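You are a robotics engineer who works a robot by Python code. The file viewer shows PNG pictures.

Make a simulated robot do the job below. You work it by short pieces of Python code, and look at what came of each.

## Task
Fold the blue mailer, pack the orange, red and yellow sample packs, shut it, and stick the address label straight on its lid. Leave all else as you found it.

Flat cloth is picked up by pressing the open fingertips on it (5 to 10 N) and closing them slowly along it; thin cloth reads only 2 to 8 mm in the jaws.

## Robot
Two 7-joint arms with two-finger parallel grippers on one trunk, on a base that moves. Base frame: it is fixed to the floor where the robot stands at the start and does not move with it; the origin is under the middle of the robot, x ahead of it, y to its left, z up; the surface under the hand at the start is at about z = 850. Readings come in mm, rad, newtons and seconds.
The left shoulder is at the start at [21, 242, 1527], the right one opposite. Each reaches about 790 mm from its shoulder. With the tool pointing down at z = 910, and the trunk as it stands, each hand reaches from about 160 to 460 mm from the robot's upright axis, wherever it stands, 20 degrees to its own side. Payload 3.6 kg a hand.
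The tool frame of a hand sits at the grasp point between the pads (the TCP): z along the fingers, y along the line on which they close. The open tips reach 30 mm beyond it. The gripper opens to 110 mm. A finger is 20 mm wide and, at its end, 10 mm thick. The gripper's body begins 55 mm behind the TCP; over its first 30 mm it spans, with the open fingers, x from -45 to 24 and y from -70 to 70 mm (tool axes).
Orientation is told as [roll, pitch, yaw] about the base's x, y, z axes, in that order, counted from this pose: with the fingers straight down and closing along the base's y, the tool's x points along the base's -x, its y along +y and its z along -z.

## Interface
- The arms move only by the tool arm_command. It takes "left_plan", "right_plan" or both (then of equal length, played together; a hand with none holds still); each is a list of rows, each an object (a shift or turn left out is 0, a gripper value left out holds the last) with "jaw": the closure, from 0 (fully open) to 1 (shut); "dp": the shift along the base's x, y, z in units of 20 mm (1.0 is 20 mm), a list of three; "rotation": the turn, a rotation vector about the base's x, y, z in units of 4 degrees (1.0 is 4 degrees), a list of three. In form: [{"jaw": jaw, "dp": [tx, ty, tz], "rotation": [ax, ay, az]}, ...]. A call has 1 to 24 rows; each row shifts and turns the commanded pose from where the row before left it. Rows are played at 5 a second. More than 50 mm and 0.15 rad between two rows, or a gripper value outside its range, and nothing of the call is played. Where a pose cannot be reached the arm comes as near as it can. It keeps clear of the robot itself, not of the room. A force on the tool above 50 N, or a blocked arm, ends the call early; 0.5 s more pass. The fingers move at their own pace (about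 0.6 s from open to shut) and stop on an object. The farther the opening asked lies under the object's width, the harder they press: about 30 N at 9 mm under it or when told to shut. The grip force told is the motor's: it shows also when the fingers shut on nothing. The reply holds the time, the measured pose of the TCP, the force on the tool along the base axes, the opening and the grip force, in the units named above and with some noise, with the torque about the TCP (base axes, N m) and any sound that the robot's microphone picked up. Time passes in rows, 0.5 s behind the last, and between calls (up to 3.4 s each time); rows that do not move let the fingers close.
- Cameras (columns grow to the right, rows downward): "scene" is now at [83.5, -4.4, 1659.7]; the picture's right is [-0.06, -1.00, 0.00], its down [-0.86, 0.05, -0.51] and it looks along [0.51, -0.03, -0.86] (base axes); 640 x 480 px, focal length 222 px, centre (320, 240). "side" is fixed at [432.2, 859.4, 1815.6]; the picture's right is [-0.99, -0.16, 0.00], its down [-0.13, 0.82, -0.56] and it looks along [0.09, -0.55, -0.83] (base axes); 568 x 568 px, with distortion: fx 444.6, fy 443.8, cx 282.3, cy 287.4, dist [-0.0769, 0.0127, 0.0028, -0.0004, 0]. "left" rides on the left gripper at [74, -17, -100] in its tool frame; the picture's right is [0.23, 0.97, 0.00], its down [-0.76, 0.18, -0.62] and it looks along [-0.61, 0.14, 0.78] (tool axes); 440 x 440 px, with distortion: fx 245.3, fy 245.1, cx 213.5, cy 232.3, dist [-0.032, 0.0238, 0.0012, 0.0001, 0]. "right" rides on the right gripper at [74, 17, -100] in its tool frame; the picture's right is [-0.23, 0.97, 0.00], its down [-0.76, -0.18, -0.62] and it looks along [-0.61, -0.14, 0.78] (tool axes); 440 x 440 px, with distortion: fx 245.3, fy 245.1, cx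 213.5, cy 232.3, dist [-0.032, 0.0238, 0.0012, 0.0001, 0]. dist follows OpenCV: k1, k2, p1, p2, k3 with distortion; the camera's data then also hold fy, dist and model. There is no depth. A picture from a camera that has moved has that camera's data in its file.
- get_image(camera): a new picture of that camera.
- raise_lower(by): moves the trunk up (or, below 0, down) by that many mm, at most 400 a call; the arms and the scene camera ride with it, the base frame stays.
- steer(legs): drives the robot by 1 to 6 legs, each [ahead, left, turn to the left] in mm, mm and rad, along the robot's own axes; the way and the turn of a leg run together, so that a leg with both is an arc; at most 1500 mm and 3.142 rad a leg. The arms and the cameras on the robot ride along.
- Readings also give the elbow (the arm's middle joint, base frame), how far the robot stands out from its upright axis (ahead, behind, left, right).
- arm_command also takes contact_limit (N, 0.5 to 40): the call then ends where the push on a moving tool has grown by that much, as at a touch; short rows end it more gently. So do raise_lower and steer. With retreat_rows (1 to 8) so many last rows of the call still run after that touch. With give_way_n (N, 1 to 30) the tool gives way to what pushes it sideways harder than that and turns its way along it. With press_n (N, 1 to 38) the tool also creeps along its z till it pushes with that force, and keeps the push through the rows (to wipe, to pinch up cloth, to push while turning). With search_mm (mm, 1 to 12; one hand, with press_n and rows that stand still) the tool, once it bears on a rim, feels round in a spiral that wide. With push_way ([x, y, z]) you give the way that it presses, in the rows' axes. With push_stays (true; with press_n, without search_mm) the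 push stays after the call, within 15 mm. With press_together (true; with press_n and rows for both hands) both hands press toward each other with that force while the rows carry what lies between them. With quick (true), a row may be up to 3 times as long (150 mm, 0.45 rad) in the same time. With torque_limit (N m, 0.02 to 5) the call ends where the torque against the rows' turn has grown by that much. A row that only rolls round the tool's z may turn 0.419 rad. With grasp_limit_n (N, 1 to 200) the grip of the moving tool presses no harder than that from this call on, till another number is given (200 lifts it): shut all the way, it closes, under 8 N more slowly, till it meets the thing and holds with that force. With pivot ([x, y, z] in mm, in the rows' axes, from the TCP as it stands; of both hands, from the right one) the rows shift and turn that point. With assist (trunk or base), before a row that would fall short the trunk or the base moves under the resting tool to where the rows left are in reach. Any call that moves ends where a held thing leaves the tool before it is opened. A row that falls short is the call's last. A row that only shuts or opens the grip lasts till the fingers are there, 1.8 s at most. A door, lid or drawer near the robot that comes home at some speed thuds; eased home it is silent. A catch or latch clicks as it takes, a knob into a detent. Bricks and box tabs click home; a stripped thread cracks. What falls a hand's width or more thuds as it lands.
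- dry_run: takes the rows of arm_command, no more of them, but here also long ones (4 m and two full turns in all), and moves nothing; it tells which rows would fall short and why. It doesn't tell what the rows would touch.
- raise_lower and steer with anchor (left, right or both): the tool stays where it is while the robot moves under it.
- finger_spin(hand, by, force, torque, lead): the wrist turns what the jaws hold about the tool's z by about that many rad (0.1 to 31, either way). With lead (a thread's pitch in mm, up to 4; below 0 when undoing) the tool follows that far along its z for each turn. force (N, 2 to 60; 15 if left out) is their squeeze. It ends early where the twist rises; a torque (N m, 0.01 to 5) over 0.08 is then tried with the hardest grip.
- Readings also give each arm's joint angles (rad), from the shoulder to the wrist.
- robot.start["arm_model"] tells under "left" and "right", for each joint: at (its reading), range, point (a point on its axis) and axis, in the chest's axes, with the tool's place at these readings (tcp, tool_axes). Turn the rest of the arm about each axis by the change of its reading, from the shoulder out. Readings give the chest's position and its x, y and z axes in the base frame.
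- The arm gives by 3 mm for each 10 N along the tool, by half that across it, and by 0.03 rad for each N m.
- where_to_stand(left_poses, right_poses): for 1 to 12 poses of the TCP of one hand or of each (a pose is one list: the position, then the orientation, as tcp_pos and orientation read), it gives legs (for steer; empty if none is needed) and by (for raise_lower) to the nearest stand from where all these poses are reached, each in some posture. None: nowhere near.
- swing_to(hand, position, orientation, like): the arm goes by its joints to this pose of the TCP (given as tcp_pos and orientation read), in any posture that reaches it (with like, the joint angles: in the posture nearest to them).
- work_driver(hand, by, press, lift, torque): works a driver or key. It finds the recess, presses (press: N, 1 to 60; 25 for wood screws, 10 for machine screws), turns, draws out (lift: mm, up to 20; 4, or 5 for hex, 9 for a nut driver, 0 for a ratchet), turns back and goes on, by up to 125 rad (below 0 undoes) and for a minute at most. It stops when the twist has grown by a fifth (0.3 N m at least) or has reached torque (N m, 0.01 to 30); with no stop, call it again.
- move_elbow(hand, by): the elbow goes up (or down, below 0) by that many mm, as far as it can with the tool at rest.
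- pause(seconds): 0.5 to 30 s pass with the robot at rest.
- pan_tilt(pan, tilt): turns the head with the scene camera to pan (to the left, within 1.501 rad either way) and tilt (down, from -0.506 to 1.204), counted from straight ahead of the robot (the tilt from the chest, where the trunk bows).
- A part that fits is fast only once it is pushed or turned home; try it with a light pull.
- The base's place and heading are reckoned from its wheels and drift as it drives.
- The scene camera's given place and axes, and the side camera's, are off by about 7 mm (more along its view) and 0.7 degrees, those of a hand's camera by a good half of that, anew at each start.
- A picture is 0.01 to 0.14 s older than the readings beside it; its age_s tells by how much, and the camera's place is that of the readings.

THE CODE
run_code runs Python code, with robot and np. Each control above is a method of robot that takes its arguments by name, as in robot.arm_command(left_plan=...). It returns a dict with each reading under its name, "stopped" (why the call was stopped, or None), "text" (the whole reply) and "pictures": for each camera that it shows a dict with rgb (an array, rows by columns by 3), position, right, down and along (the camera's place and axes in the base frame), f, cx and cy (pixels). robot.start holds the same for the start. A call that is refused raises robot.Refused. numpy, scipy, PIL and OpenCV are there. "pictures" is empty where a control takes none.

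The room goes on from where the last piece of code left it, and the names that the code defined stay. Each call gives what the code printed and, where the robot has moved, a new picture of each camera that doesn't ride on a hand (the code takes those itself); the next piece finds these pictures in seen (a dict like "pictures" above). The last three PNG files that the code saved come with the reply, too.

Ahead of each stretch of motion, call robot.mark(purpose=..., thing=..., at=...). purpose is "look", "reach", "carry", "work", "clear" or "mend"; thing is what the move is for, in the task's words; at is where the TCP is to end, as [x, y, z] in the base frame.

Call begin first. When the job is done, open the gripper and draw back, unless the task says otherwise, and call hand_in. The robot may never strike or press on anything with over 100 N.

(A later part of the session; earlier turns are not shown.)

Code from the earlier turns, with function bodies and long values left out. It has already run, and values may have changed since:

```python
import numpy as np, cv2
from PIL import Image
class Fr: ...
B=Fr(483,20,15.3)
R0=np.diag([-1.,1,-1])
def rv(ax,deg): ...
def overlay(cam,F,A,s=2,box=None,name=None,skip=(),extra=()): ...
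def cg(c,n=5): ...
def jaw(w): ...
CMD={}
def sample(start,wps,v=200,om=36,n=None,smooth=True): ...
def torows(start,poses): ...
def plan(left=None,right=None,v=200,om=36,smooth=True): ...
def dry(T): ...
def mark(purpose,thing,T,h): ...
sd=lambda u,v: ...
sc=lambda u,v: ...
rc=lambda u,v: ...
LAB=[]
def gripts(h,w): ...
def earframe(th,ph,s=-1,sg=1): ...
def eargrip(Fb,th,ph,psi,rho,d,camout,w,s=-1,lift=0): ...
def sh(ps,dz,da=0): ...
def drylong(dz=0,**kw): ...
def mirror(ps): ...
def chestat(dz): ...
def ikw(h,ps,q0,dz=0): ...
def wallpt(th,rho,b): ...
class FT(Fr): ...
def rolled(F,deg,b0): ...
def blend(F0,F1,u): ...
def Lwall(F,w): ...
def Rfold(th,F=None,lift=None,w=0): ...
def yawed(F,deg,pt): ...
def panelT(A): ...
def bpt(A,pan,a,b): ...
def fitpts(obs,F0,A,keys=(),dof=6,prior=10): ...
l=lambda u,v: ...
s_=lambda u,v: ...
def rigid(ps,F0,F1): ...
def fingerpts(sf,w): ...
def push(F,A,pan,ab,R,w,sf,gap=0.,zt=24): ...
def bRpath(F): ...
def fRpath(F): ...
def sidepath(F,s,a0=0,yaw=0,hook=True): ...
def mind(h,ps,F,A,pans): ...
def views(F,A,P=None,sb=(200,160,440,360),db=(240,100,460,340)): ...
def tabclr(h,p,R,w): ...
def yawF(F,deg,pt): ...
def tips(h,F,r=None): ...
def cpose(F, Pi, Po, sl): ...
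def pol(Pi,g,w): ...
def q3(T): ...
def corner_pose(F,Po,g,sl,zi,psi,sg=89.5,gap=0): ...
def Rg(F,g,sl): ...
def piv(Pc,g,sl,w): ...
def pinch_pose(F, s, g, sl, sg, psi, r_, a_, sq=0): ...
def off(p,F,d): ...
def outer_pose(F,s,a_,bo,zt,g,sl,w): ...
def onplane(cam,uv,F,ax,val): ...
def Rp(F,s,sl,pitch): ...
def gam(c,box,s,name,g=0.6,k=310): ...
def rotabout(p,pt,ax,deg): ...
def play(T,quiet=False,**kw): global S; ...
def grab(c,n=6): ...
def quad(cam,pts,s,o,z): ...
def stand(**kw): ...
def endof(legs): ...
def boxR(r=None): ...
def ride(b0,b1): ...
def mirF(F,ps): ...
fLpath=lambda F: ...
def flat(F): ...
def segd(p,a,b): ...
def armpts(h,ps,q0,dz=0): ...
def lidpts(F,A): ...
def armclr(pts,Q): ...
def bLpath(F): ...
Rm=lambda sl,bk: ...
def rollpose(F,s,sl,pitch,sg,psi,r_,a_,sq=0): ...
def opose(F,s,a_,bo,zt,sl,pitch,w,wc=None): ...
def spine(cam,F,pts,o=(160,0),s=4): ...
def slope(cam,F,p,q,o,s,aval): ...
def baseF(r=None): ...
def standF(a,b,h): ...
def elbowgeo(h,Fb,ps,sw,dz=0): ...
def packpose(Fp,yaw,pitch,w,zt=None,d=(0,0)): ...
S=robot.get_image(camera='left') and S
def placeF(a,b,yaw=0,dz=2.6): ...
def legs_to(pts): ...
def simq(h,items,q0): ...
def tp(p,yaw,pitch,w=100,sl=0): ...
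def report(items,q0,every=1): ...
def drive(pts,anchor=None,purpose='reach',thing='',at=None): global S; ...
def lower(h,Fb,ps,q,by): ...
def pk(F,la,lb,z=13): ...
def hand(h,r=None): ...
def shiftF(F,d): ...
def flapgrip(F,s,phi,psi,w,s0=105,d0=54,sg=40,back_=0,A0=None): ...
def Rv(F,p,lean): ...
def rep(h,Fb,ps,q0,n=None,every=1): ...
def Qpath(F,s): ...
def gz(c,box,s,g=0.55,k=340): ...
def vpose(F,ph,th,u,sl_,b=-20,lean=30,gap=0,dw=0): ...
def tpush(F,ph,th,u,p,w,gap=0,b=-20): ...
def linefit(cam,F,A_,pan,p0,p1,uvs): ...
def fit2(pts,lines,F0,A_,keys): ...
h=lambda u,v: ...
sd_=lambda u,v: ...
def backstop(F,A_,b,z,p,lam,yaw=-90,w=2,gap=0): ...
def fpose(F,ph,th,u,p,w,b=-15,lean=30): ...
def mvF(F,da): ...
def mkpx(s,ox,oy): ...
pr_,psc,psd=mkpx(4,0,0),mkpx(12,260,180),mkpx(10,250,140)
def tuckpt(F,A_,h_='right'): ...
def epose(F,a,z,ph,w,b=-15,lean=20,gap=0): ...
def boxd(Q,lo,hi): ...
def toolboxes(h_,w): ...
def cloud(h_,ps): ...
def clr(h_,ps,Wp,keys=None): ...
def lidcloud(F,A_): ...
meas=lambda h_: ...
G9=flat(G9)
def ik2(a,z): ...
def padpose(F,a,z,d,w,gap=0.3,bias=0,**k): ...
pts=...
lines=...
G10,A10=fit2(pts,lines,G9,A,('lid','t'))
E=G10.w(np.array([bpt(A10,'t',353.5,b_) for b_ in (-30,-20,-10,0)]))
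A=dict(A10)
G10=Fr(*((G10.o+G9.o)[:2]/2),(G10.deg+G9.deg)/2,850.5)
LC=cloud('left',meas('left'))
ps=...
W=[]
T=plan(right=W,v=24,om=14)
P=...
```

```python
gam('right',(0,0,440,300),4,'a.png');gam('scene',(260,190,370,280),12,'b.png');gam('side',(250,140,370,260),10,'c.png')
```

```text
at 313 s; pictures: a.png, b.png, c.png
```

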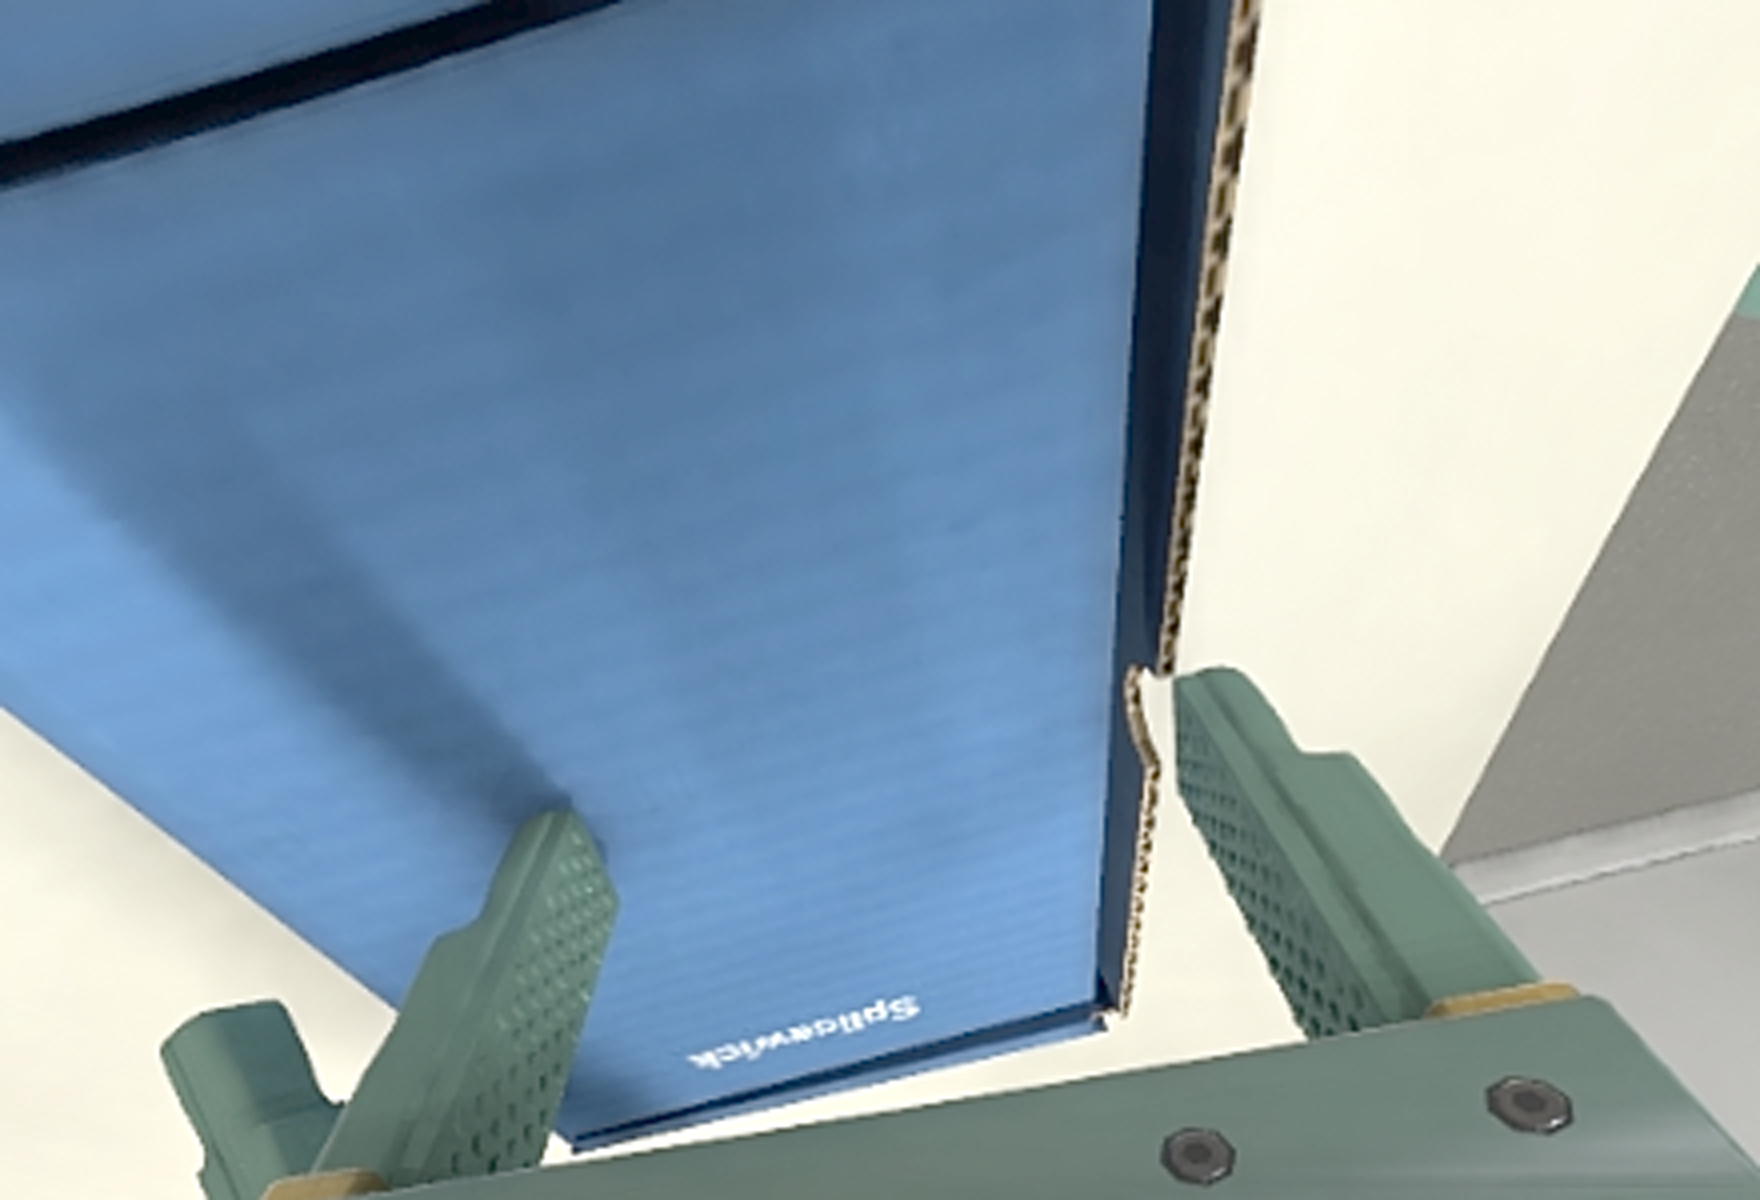

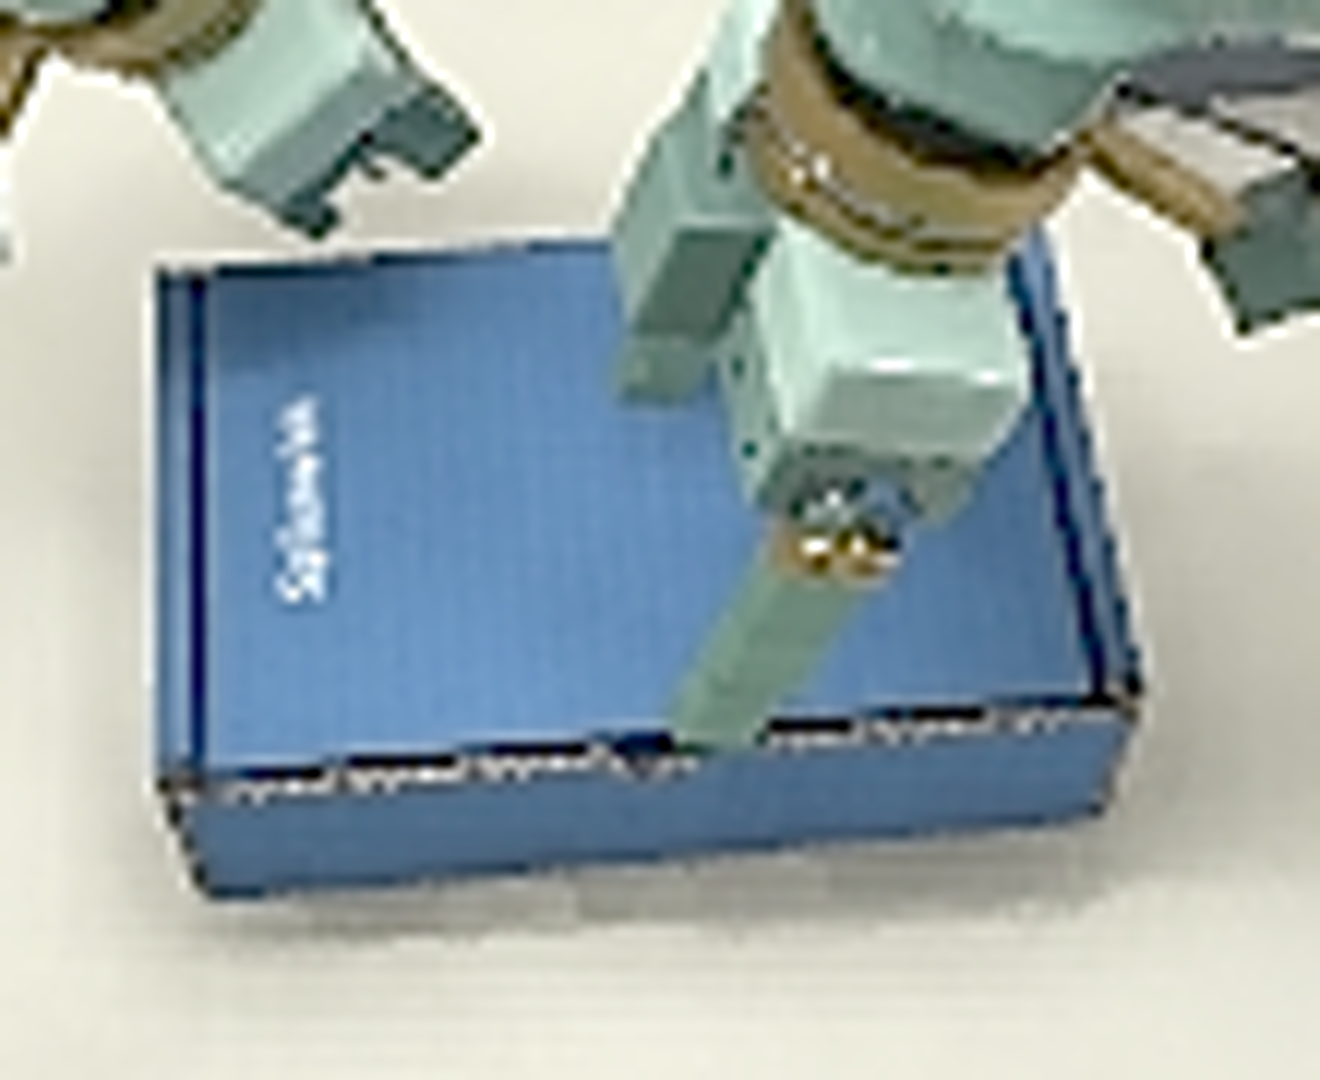

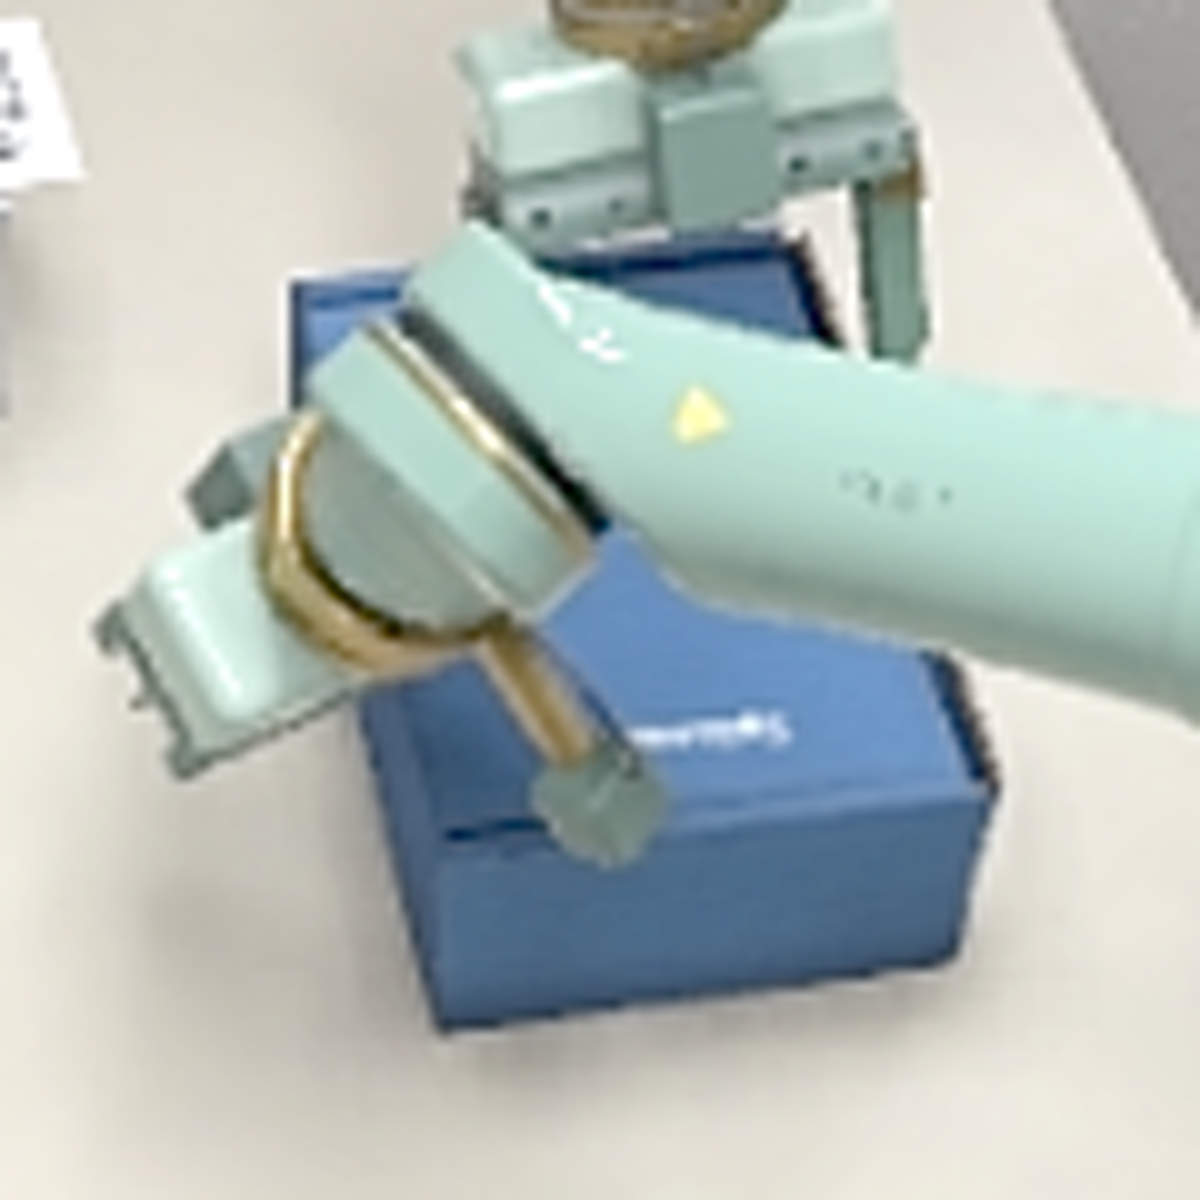

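```python
psc2=mkpx(12,260,190)
A.update(lid=90.5,t=88)
pts=[(P['right'],('lid',290,105),pr_(1092,1000)),(P['right'],('oL',-74.5,188),pr_(1104,1024)),(P['right'],('oL',74.5,188),pr_(573,1150)),
     (P['scene'],('oL',74.5,188),psc2(160,270)),(P['scene'],('floor',-75.5,116),psc2(210,897)),(P['scene'],('floor',-75.5,-116),psc2(1103,810)),(P['scene'],('oR',-74.5,-188),psc2(1138,690)),(P['scene'],('oL',-74.5,188),psc2(163,785)),
     (P['side'],('floor',75.5,116.6),psd(440,1035)),(P['side'],('floor',-75.5,116.6),psd(955,962)),(P['side'],('oR',74.5,-188),psd(292,283)),(P['side'],('oL',-74.5,188),psd(992,792))]
lines=[(P['right'],'lid',(290,-105),(290,105),[pr_(1152,10),pr_(1122,500),pr_(1096,950)]),
       (P['right'],'lid',(145,-105),(145,105),[pr_(5,712),pr_(390,1005)]),
       (P['right'],'lid',(145,-105),(290,-105),[pr_(5,190),pr_(590,12)]),
       (P['right'],'lid',(145,105),(290,105),[pr_(600,1133),pr_(1050,1012)]),
       (P['right'],'f',(-145,-113),(-145,-11),[pr_(1243,10),pr_(1168,650)])]
G11,A11=fit2(pts,lines,mvF(G10,-35),A,('lid','f'))
G11=flat(G11);print(np.round(B.l(G11.o),1),G11.deg-15.3)
tuckpt(G11,A11)
views(G11,A11,P)
gam('side',(200,130,270,195),16,'a.png')
print(np.round(B.l(LAB),1) if np.abs(LAB).max()>400 else LAB)
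```

```text
fit [-4.8 -0.4 -2.4] {'lid': 90.6, 'f': 86.4} [-0.1  1.5  1.3  2.   1.1  1.6 -0.1 -0.1 -0.3  1.2  0.   1.4  0.3  0.  -0.3 -0.4 -0.2 -1.1  0.9 -0.8  0.9 -1.3 -0.2 -1.5  1.2  0.7  0.3 -2.8 -0.7 -0.7  0.5 -1.4  1.  -0.2  0.3]
[ -9.8 -90.9   0.5] 3.6600428211828735
1 lid [289.9 -30.  -36.3] [-70.8 -30.  107.4]
-1 lid [195.7 -16.2  -0.6] [ 23.8 -16.2  72.8]
[[ 131.9 -252.2   73.8]
 [ 141.9 -327.2   73.9]
 [ 256.6 -314.9   74.5]
 [ 245.3 -236.5   74.7]]
at 313 s; pictures: b.png, c.png, a.png
```

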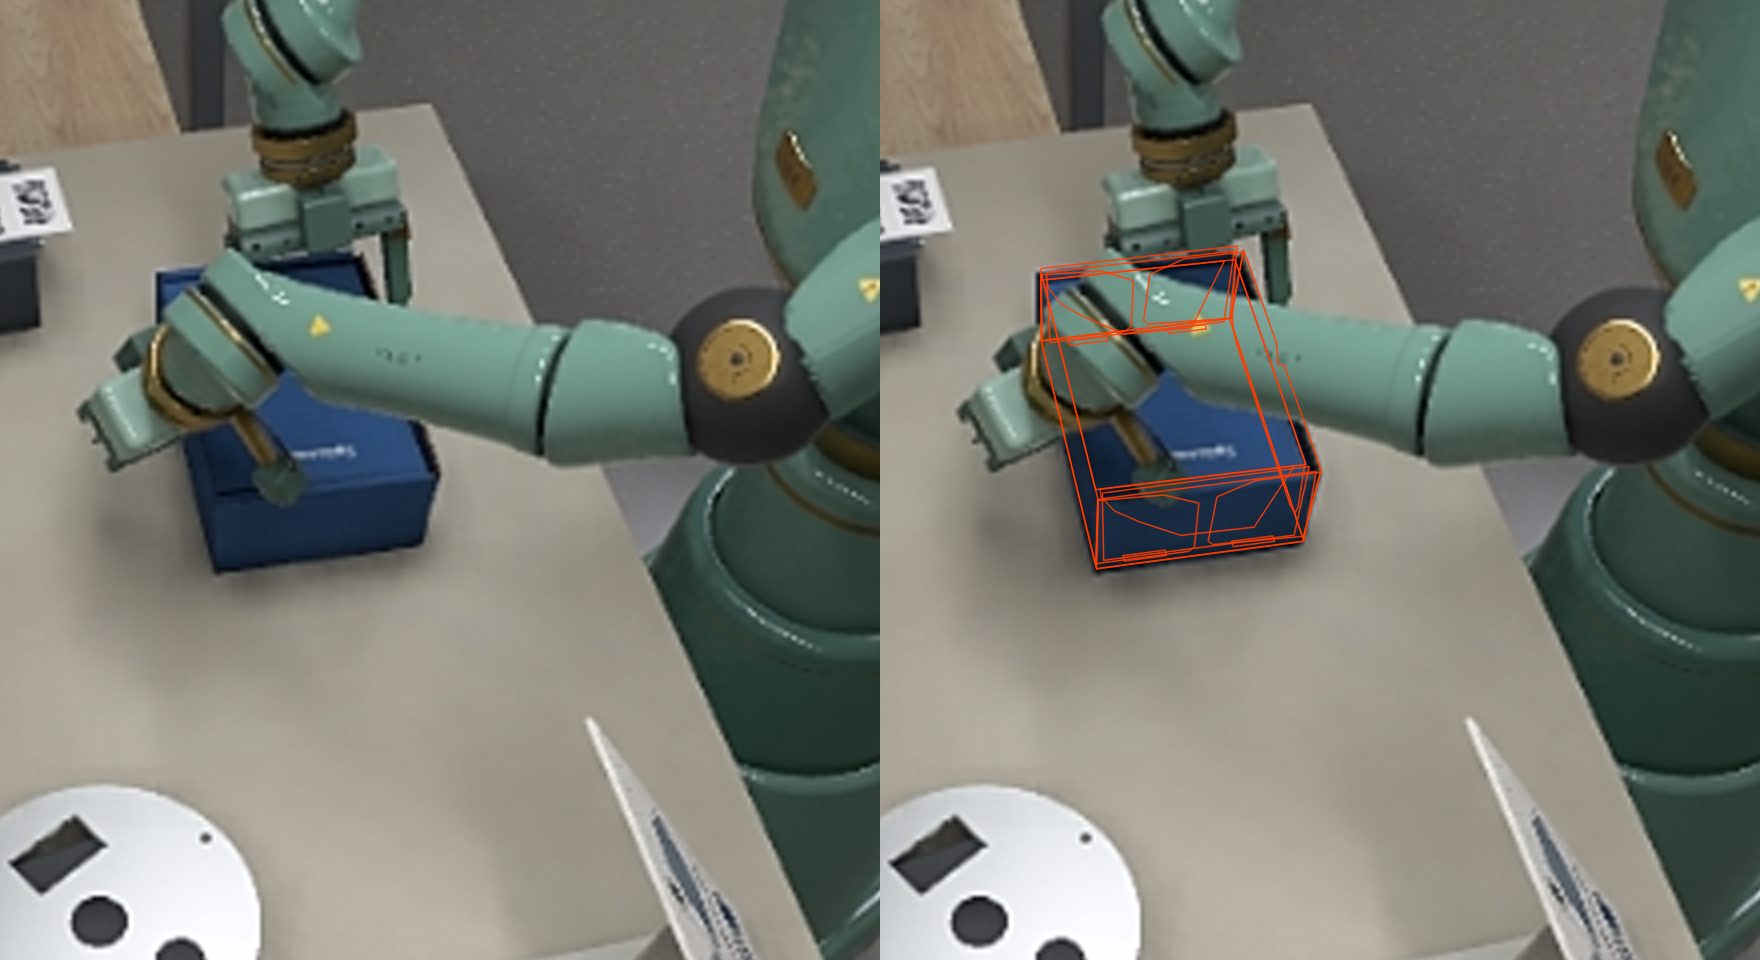

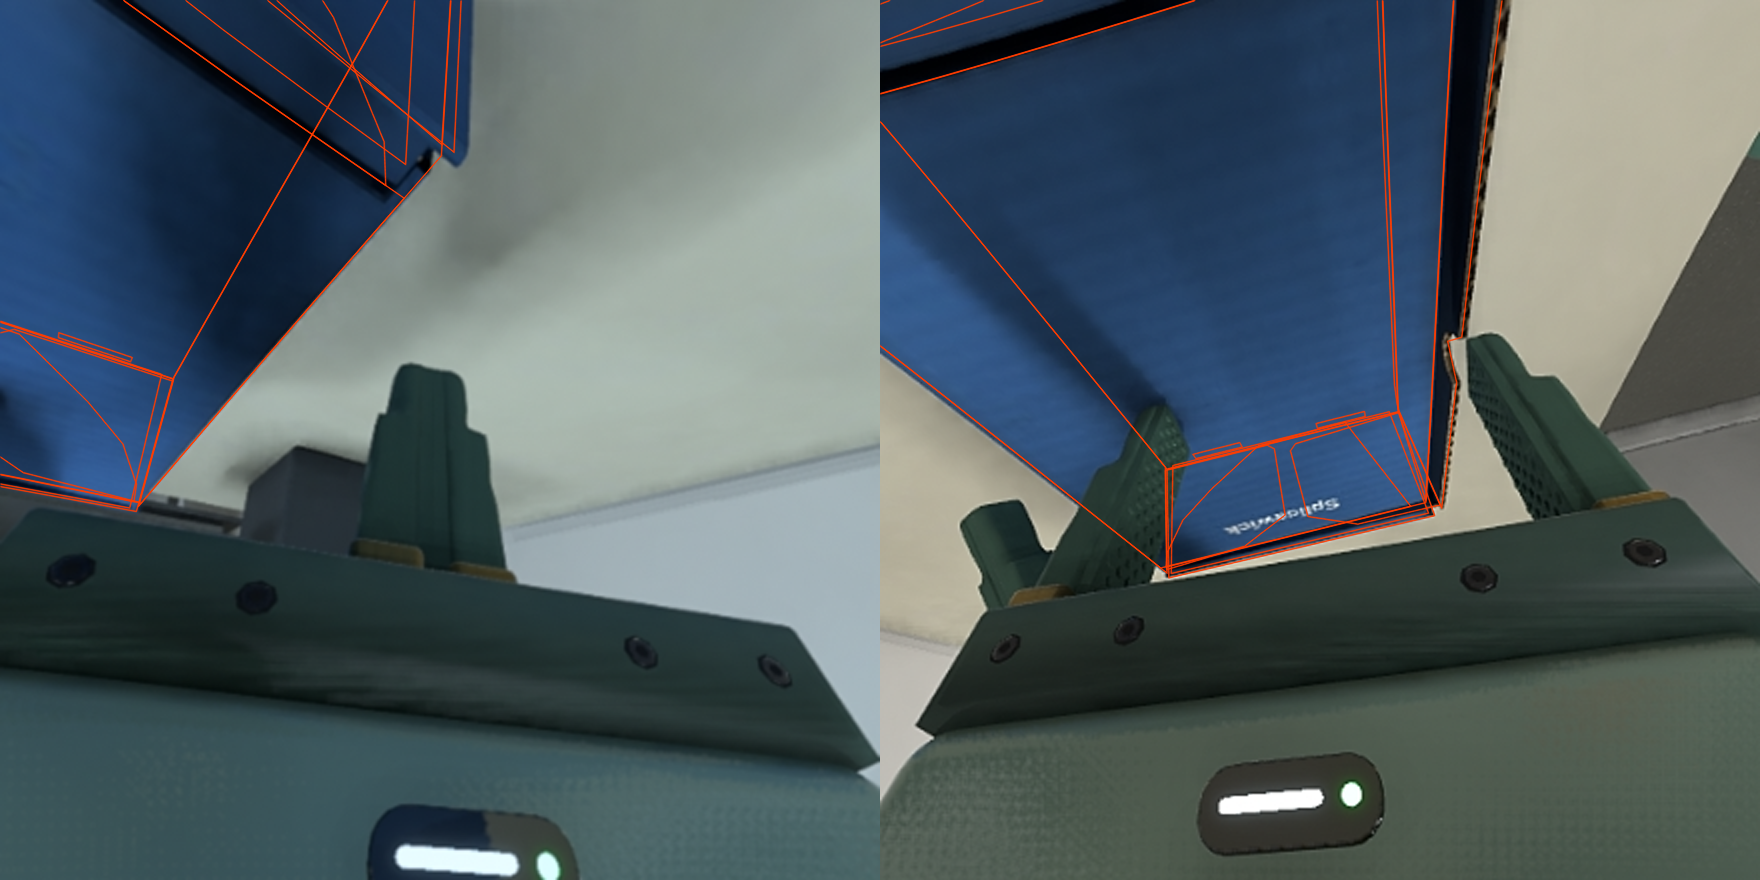

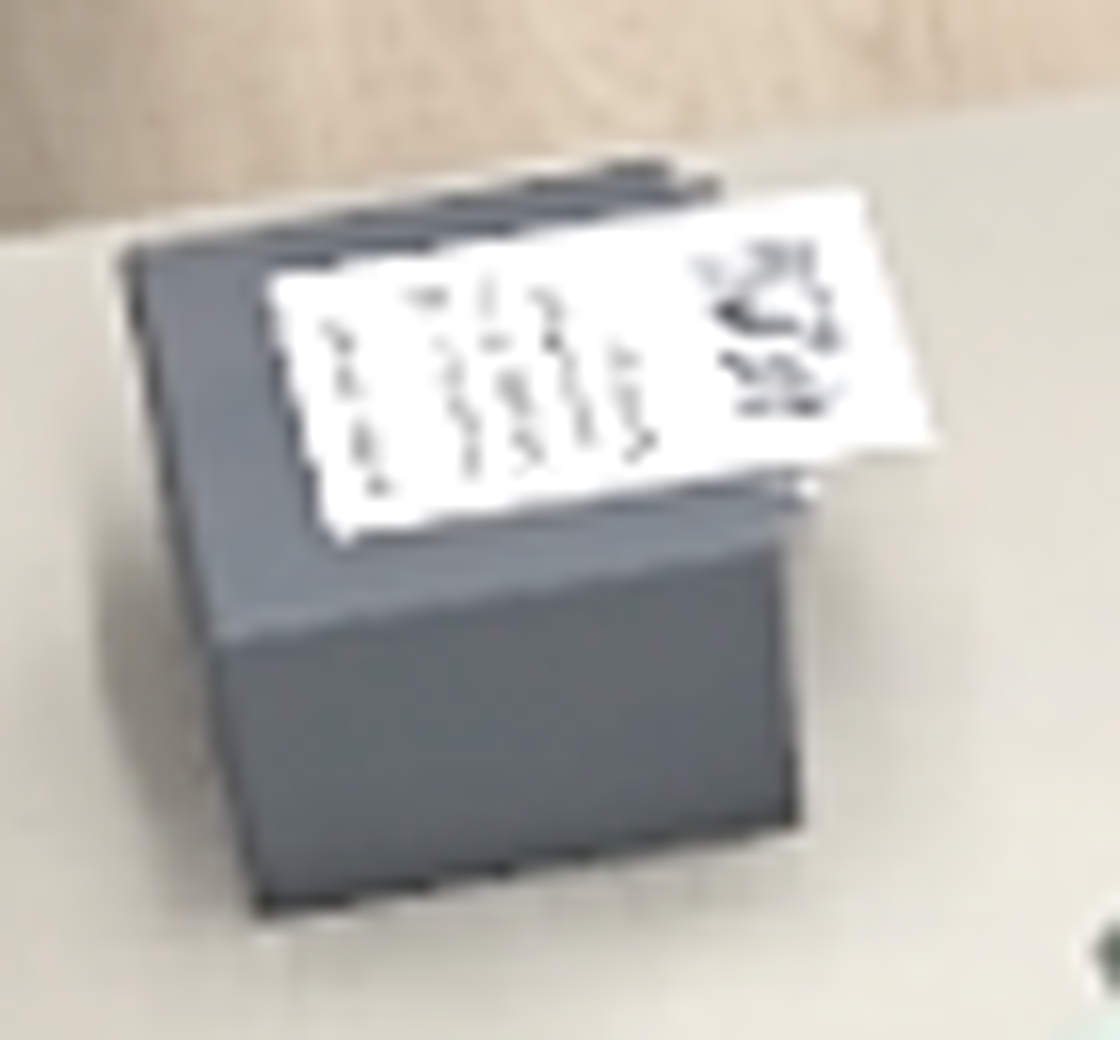

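```python
A=dict(A11)
LB=B.l(LAB)
fc=(LB[0]+LB[1])/2
o_=B.w(fc);Lf=Fr(o_[0],o_[1],15.3+6.7,850.)
print(np.round(Lf.l(LAB),1))
def gp(F,a,b,z,p,w,yaw=0): return (F.w([a,b,z]),F.R@rv([0,0,1],yaw)@F.R.T@Rv(F,p,0),w)
def boxcloud(F):
    g=np.stack(np.meshgrid(np.linspace(-79,76,32),np.linspace(-117,117,48),np.linspace(0,73.5,10)),-1).reshape(-1,3);return F.w(g)
BC=boxcloud(G11)
DC=Lf.w(np.stack(np.meshgrid(np.linspace(26,150,20),np.linspace(-62,62,20),np.linspace(0,74,10)),-1).reshape(-1,3))
pre=gp(Lf,-68,0,81,84,30);grasp=gp(Lf,-10,0,75,84,30)
for yaw,p in ((0,84),(0,70),(15,70),(20,70)):
    ps=gp(G11,-66,0,97,p,2,yaw)
    print(yaw,p,min(clr('right',ps,BC).items(),key=lambda x:x[1]),clr('right',ps,BC,('body','cam','f+')))
    r=robot.dry_run(right_plan=torows(CMD['right'],[off(CMD['right'],G11,[0,-20,50]),pre,grasp,off(grasp,Lf,[-40,0,70]),off(ps,G11,[0,0,40]),ps]));print('   ',r['text'])
```

```text
[[ -0.6  37.9  73.8]
 [  0.6 -37.9  73.9]
 [116.  -38.9  74.5]
 [113.9  40.2  74.7]]
0 84 ('f+', 7.2) {'body': 44.5, 'cam': 77.5, 'f+': 7.2}
    every row is in reach
0 70 ('t+', 3.6) {'body': 50.8, 'cam': 83.8, 'f+': 7.1}
    every row is in reach
15 70 ('t+', 2.9) {'body': 43.0, 'cam': 56.6, 'f+': 6.8}
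    every row is in reach
20 70 ('t+', 2.9) {'body': 39.6, 'cam': 47.4, 'f+': 6.8}
    every row is in reach
at 313 s; pictures: scene, side
```

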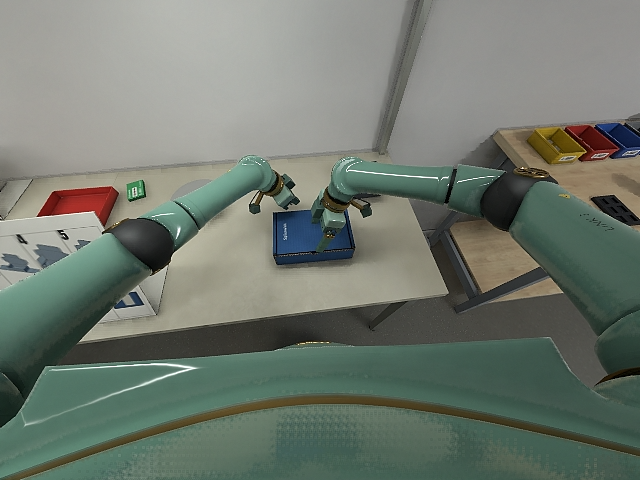

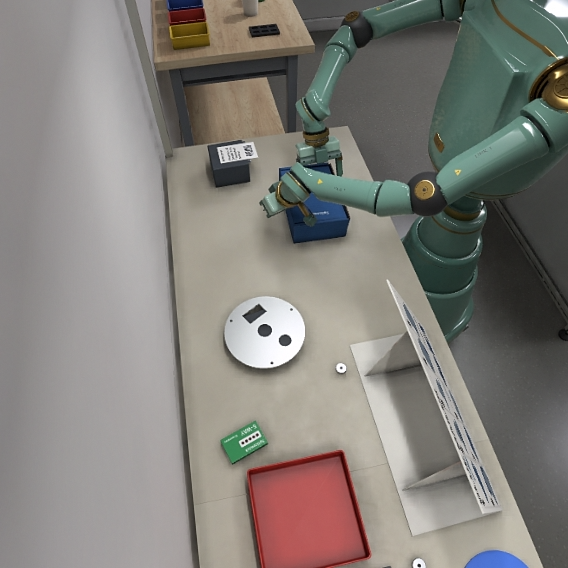

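```python
Fb=baseF()
def lp(F,a,b,z,p,lam,yaw,w):
    R=F.R@rv([0,1,0],-p)@rv([1,0,0],-lam)@rv([0,0,1],yaw)@R0
    fp=np.vstack([fingerpts(1,w),fingerpts(-1,w)]);low=(fp-[0,0,30])@R[2]
    return (F.w([a,b,z-low.min()])-R@[0,0,30],R,w)
c0=CMD['right']
Rm=lambda p,lean:Rv(Lf,p,lean)
WR=[(c0[0]+[0,0,22],Rv(G10,-1,20),92),(B.w([-22,-165,158]),Rm(22,13),76),(B.w([18,-268,140]),Rm(58,4),48),gp(Lf,-68,0,81,84,30)]
hov=lp(G11,48,55,150,12,10,-80,0)
WL=[off(CMD['left'],G11,[-3,2,40]),hov]
T=plan(left=WL,right=WR,v=170,om=38);T=q3(T)
for h_ in T:
    res=simq(h_,[(Fb,p_) for p_ in T[h_]],np.array(S[h_+'_joint angles']))
    for i,(ps,(q,e,pp)) in enumerate(zip(T[h_],res)):
        if i%2==0 or i==len(res)-1:
            C_=cloud(h_,ps);print(h_[0],np.round(B.l(ps[0])),np.round(q,2),round(e,2),'box',min(clr(h_,ps,BC).values()),'disp',min(clr(h_,ps,DC).values()),'minz',round(C_[:,2].min()-850.5),'other',min(clr(h_,ps,cloud('left',T['left'][i])).values()) if h_=='right' else '','elb',np.round(pp[3]))
    if h_=='right': qpre=res[-1][0]
dry(T)
for yaw in (0,15):
    path=sample(pre,[grasp,off(grasp,Lf,[-40,0,70]),off(gp(G11,-66,0,97,72,2,yaw),G11,[0,0,40]),gp(G11,-66,0,97,72,2,yaw)])
    res=simq('right',[(Fb,p_) for p_ in path],qpre)
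    for i in list(range(0,len(res),3))+[-1]: print(yaw,np.round(B.l(path[i][0])),np.round(res[i][0],2),round(res[i][1],2),'elb',np.round(res[i][2][3]),'wr',np.round(res[i][2][5]))
print([j['range'] for j in robot.start['arm_model']['right']['joints']] if 'joints' in robot.start['arm_model']['right'] else robot.start['arm_model']['right'].keys())
```

```text
l [109. -28.  86.] [ 0.96  0.18 -1.09  0.88  1.38 -1.06 -0.29] 0.0 box 29.4 disp 177.0 minz 54 other  elb [-194.  187.  318.]
l [107. -27. 109.] [ 0.98  0.22 -1.09  0.98  1.38 -1.12 -0.2 ] 0.0 box 38.0 disp 178.9 minz 77 other  elb [-192.  200.  323.]
l [103. -27. 127.] [ 1.    0.25 -1.11  1.06  1.39 -1.2  -0.14] 0.0 box 42.4 disp 183.5 minz 95 other  elb [-189.  208.  330.]
l [ 94. -26. 144.] [ 1.03  0.27 -1.14  1.14  1.4  -1.31 -0.07] 0.0 box 46.1 disp 191.2 minz 111 other  elb [-185.  214.  338.]
l [ 79. -26. 159.] [ 1.06  0.29 -1.17  1.24  1.42 -1.42  0.  ] 0.0 box 53.2 disp 201.7 minz 125 other  elb [-183.  221.  345.]
l [ 59. -27. 171.] [ 1.08  0.32 -1.21  1.35  1.45 -1.53  0.09] 0.0 box 64.3 disp 213.5 minz 138 other  elb [-182.  229.  351.]
l [ 35. -28. 180.] [ 1.1   0.35 -1.25  1.47  1.48 -1.64  0.18] 0.0 box 73.8 disp 226.6 minz 147 other  elb [-181.  236.  357.]
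l [ 28. -28. 182.] [ 1.11  0.35 -1.26  1.49  1.49 -1.67  0.2 ] 0.0 box 75.6 disp 230.3 minz 149 other  elb [-181.  238.  358.]
r [ -35. -111.  122.] [ 1.22  0.37 -1.63  1.43  1.82 -1.24 -0.29] 0.0 box 14.5 disp 166.1 minz 88 other 20.4 elb [-165. -413.  380.]
r [ -30. -133.  150.] [ 1.29  0.49 -1.69  1.69  1.5  -1.18 -0.08] 0.0 box 35.2 disp 170.7 minz 109 other 49.8 elb [-169. -448.  402.]
r [ -20. -173.  158.] [ 1.27  0.62 -1.71  1.87  1.14 -1.17  0.06] 0.0 box 35.6 disp 151.5 minz 109 other 82.1 elb [-188. -485.  403.]
r [  -8. -217.  154.] [ 1.18  0.75 -1.71  1.96  0.73 -1.14  0.18] 0.0 box 30.8 disp 137.7 minz 103 other 115.9 elb [-218. -518.  388.]
r [   9. -258.  144.] [ 1.04  0.83 -1.68  1.94  0.29 -1.09  0.31] 0.0 box 44.9 disp 130.4 minz 97 other 145.2 elb [-248. -538.  368.]
r [  33. -280.  128.] [ 0.89  0.8  -1.62  1.78 -0.18 -1.04  0.53] 0.0 box 37.9 disp 110.1 minz 84 other 164.0 elb [-265. -532.  338.]
r [  61. -295.   91.] [ 0.74  0.67 -1.56  1.43 -0.69 -1.03  0.9 ] 0.0 box 44.0 disp 74.4 minz 31 other 188.4 elb [-272. -498.  296.]
r [  69. -298.   81.] [ 0.72  0.61 -1.55  1.3  -0.81 -1.06  1.02] 0.0 box 45.8 disp 65.4 minz 17 other 196.3 elb [-271. -483.  285.]
14 rows: every row is in reach
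0 [  95. -295.   77.] [ 0.76  0.55 -1.56  1.18 -0.84 -1.    1.06] 0.0 elb [-257. -465.  284.] wr [ -93. -317.   97.]
0 [ 100. -296.  133.] [ 0.81  0.66 -1.52  1.41 -0.68 -0.99  0.86] 0.0 elb [-256. -495.  308.] wr [ -87. -319.  153.]
0 [  30. -244.  145.] [ 0.71  0.67 -1.49  1.72 -0.45 -1.24  0.64] 0.0 elb [-277. -500.  293.] wr [-157. -263.  177.]
0 [ -49. -136.  142.] [ 0.56  0.42 -1.47  1.83 -0.31 -1.57  0.5 ] 0.0 elb [-293. -429.  241.] wr [-233. -151.  189.]
0 [-76. -95. 119.] [ 0.5   0.29 -1.47  1.74 -0.29 -1.64  0.49] 0.0 elb [-306. -388.  222.] wr [-256. -107.  178.]
0 [-76. -95.  98.] [ 0.49  0.27 -1.5   1.66 -0.33 -1.6   0.54] 0.0 elb [-307. -384.  220.] wr [-256. -107.  156.]
15 [  95. -295.   77.] [ 0.76  0.55 -1.56  1.18 -0.84 -1.    1.06] 0.0 elb [-257. -465.  284.] wr [ -93. -317.   97.]
15 [ 100. -296.  133.] [ 0.81  0.66 -1.52  1.41 -0.68 -0.99  0.86] 0.0 elb [-256. -495.  308.] wr [ -87. -319.  153.]
15 [  30. -244.  145.] [ 0.75  0.71 -1.53  1.73 -0.51 -1.14  0.66] 0.0 elb [-275. -509.  303.] wr [-155. -278.  177.]
15 [ -49. -136.  142.] [ 0.65  0.52 -1.56  1.87 -0.36 -1.36  0.47] 0.0 elb [-279. -459.  263.] wr [-227. -184.  189.]
15 [-76. -95. 119.] [ 0.63  0.43 -1.6   1.82 -0.34 -1.36  0.43] 0.0 elb [-280. -431.  249.] wr [-247. -153.  178.]
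15 [-76. -95.  98.] [ 0.61  0.41 -1.62  1.74 -0.39 -1.33  0.48] 0.0 elb [-283. -426.  245.] wr [-247. -153.  156.]
dict_keys(['at', 'range', 'point', 'axis', 'slides', 'tcp', 'tool_axes'])
at 313 s; pictures: scene, side
```

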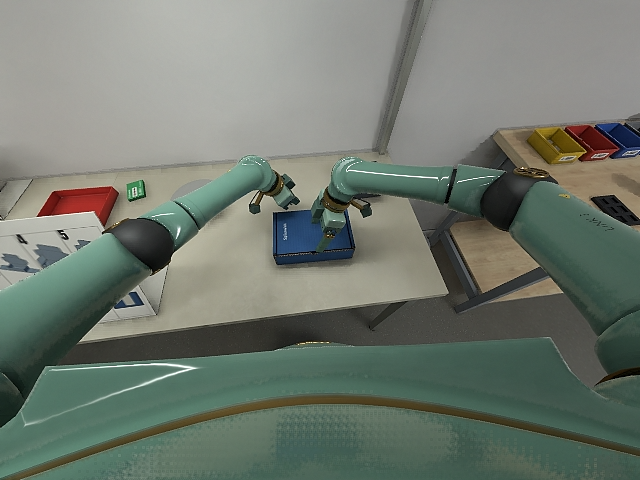

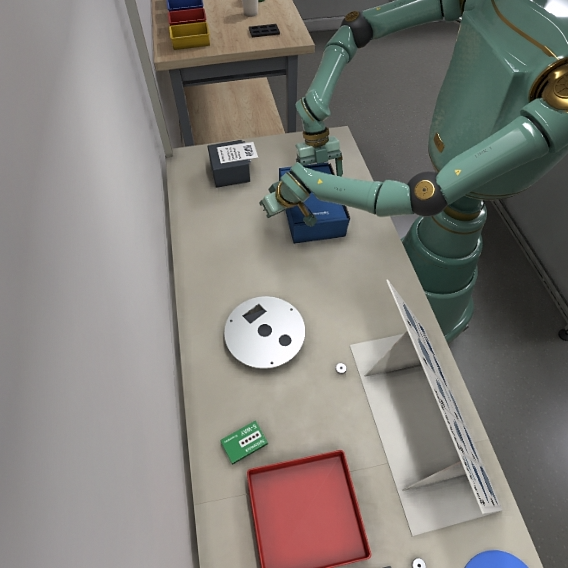

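```python
hov=lp(G11,48,55,150,17,14,-78,0)
WL=[off(CMD['left'],G11,[-3,2,40]),hov]
T=plan(left=WL,right=WR,v=170,om=38);T=q3(T)
if dry(T):
    mark('reach','address label',T,'right')
    r=play(T)
    P={c_:cg(c_) for c_ in ('scene','side','left','right')}
    Image.fromarray(np.hstack([overlay(P[c_],G11,A,s=2,extra=[LAB]) for c_ in ('left','right')])).save('c.png')
    gam('right',(0,0,440,300),4,'a.png');gam('side',(200,120,300,200),14,'b.png')
```

```text
14 rows: every row is in reach
t 316.8 stopped None
left B [ 24.4 -26.7 184. ] rpy [ 14.3 -17.  -78.3] F [-0.2 -0.3  0.2] M [ 0.02 -0.01 -0.03] open 0.0 8.6 elb [-191.  259.  351.] q [ 1.07  0.42 -1.27  1.61  1.37 -1.54  0.22]
right B [  66.7 -297.1   79.5] rpy [-84.1   0.1  96.8] F [-0.2  0.4 -0.2] M [0.03 0.01 0.  ] open 30.1 0.0 elb [-269. -483.  284.] q [ 0.73  0.61 -1.57  1.31 -0.79 -1.08  1.02]
  > left joints allow a turn about the tool's z of: [3.142, -2.793]
  > right joints allow a turn about the tool's z of: [2.269, -4.538]
  > stops so far: 2, the hardest at 51 N
  left meas-cmd [-1.2 -0.4  1.6] [-0.3 -0.   0.2]
  right meas-cmd [-2.7  0.5 -1.5] [-0.1 -0.1  0.1]
at 317 s; pictures: scene, side, c.png, a.png, b.png
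```

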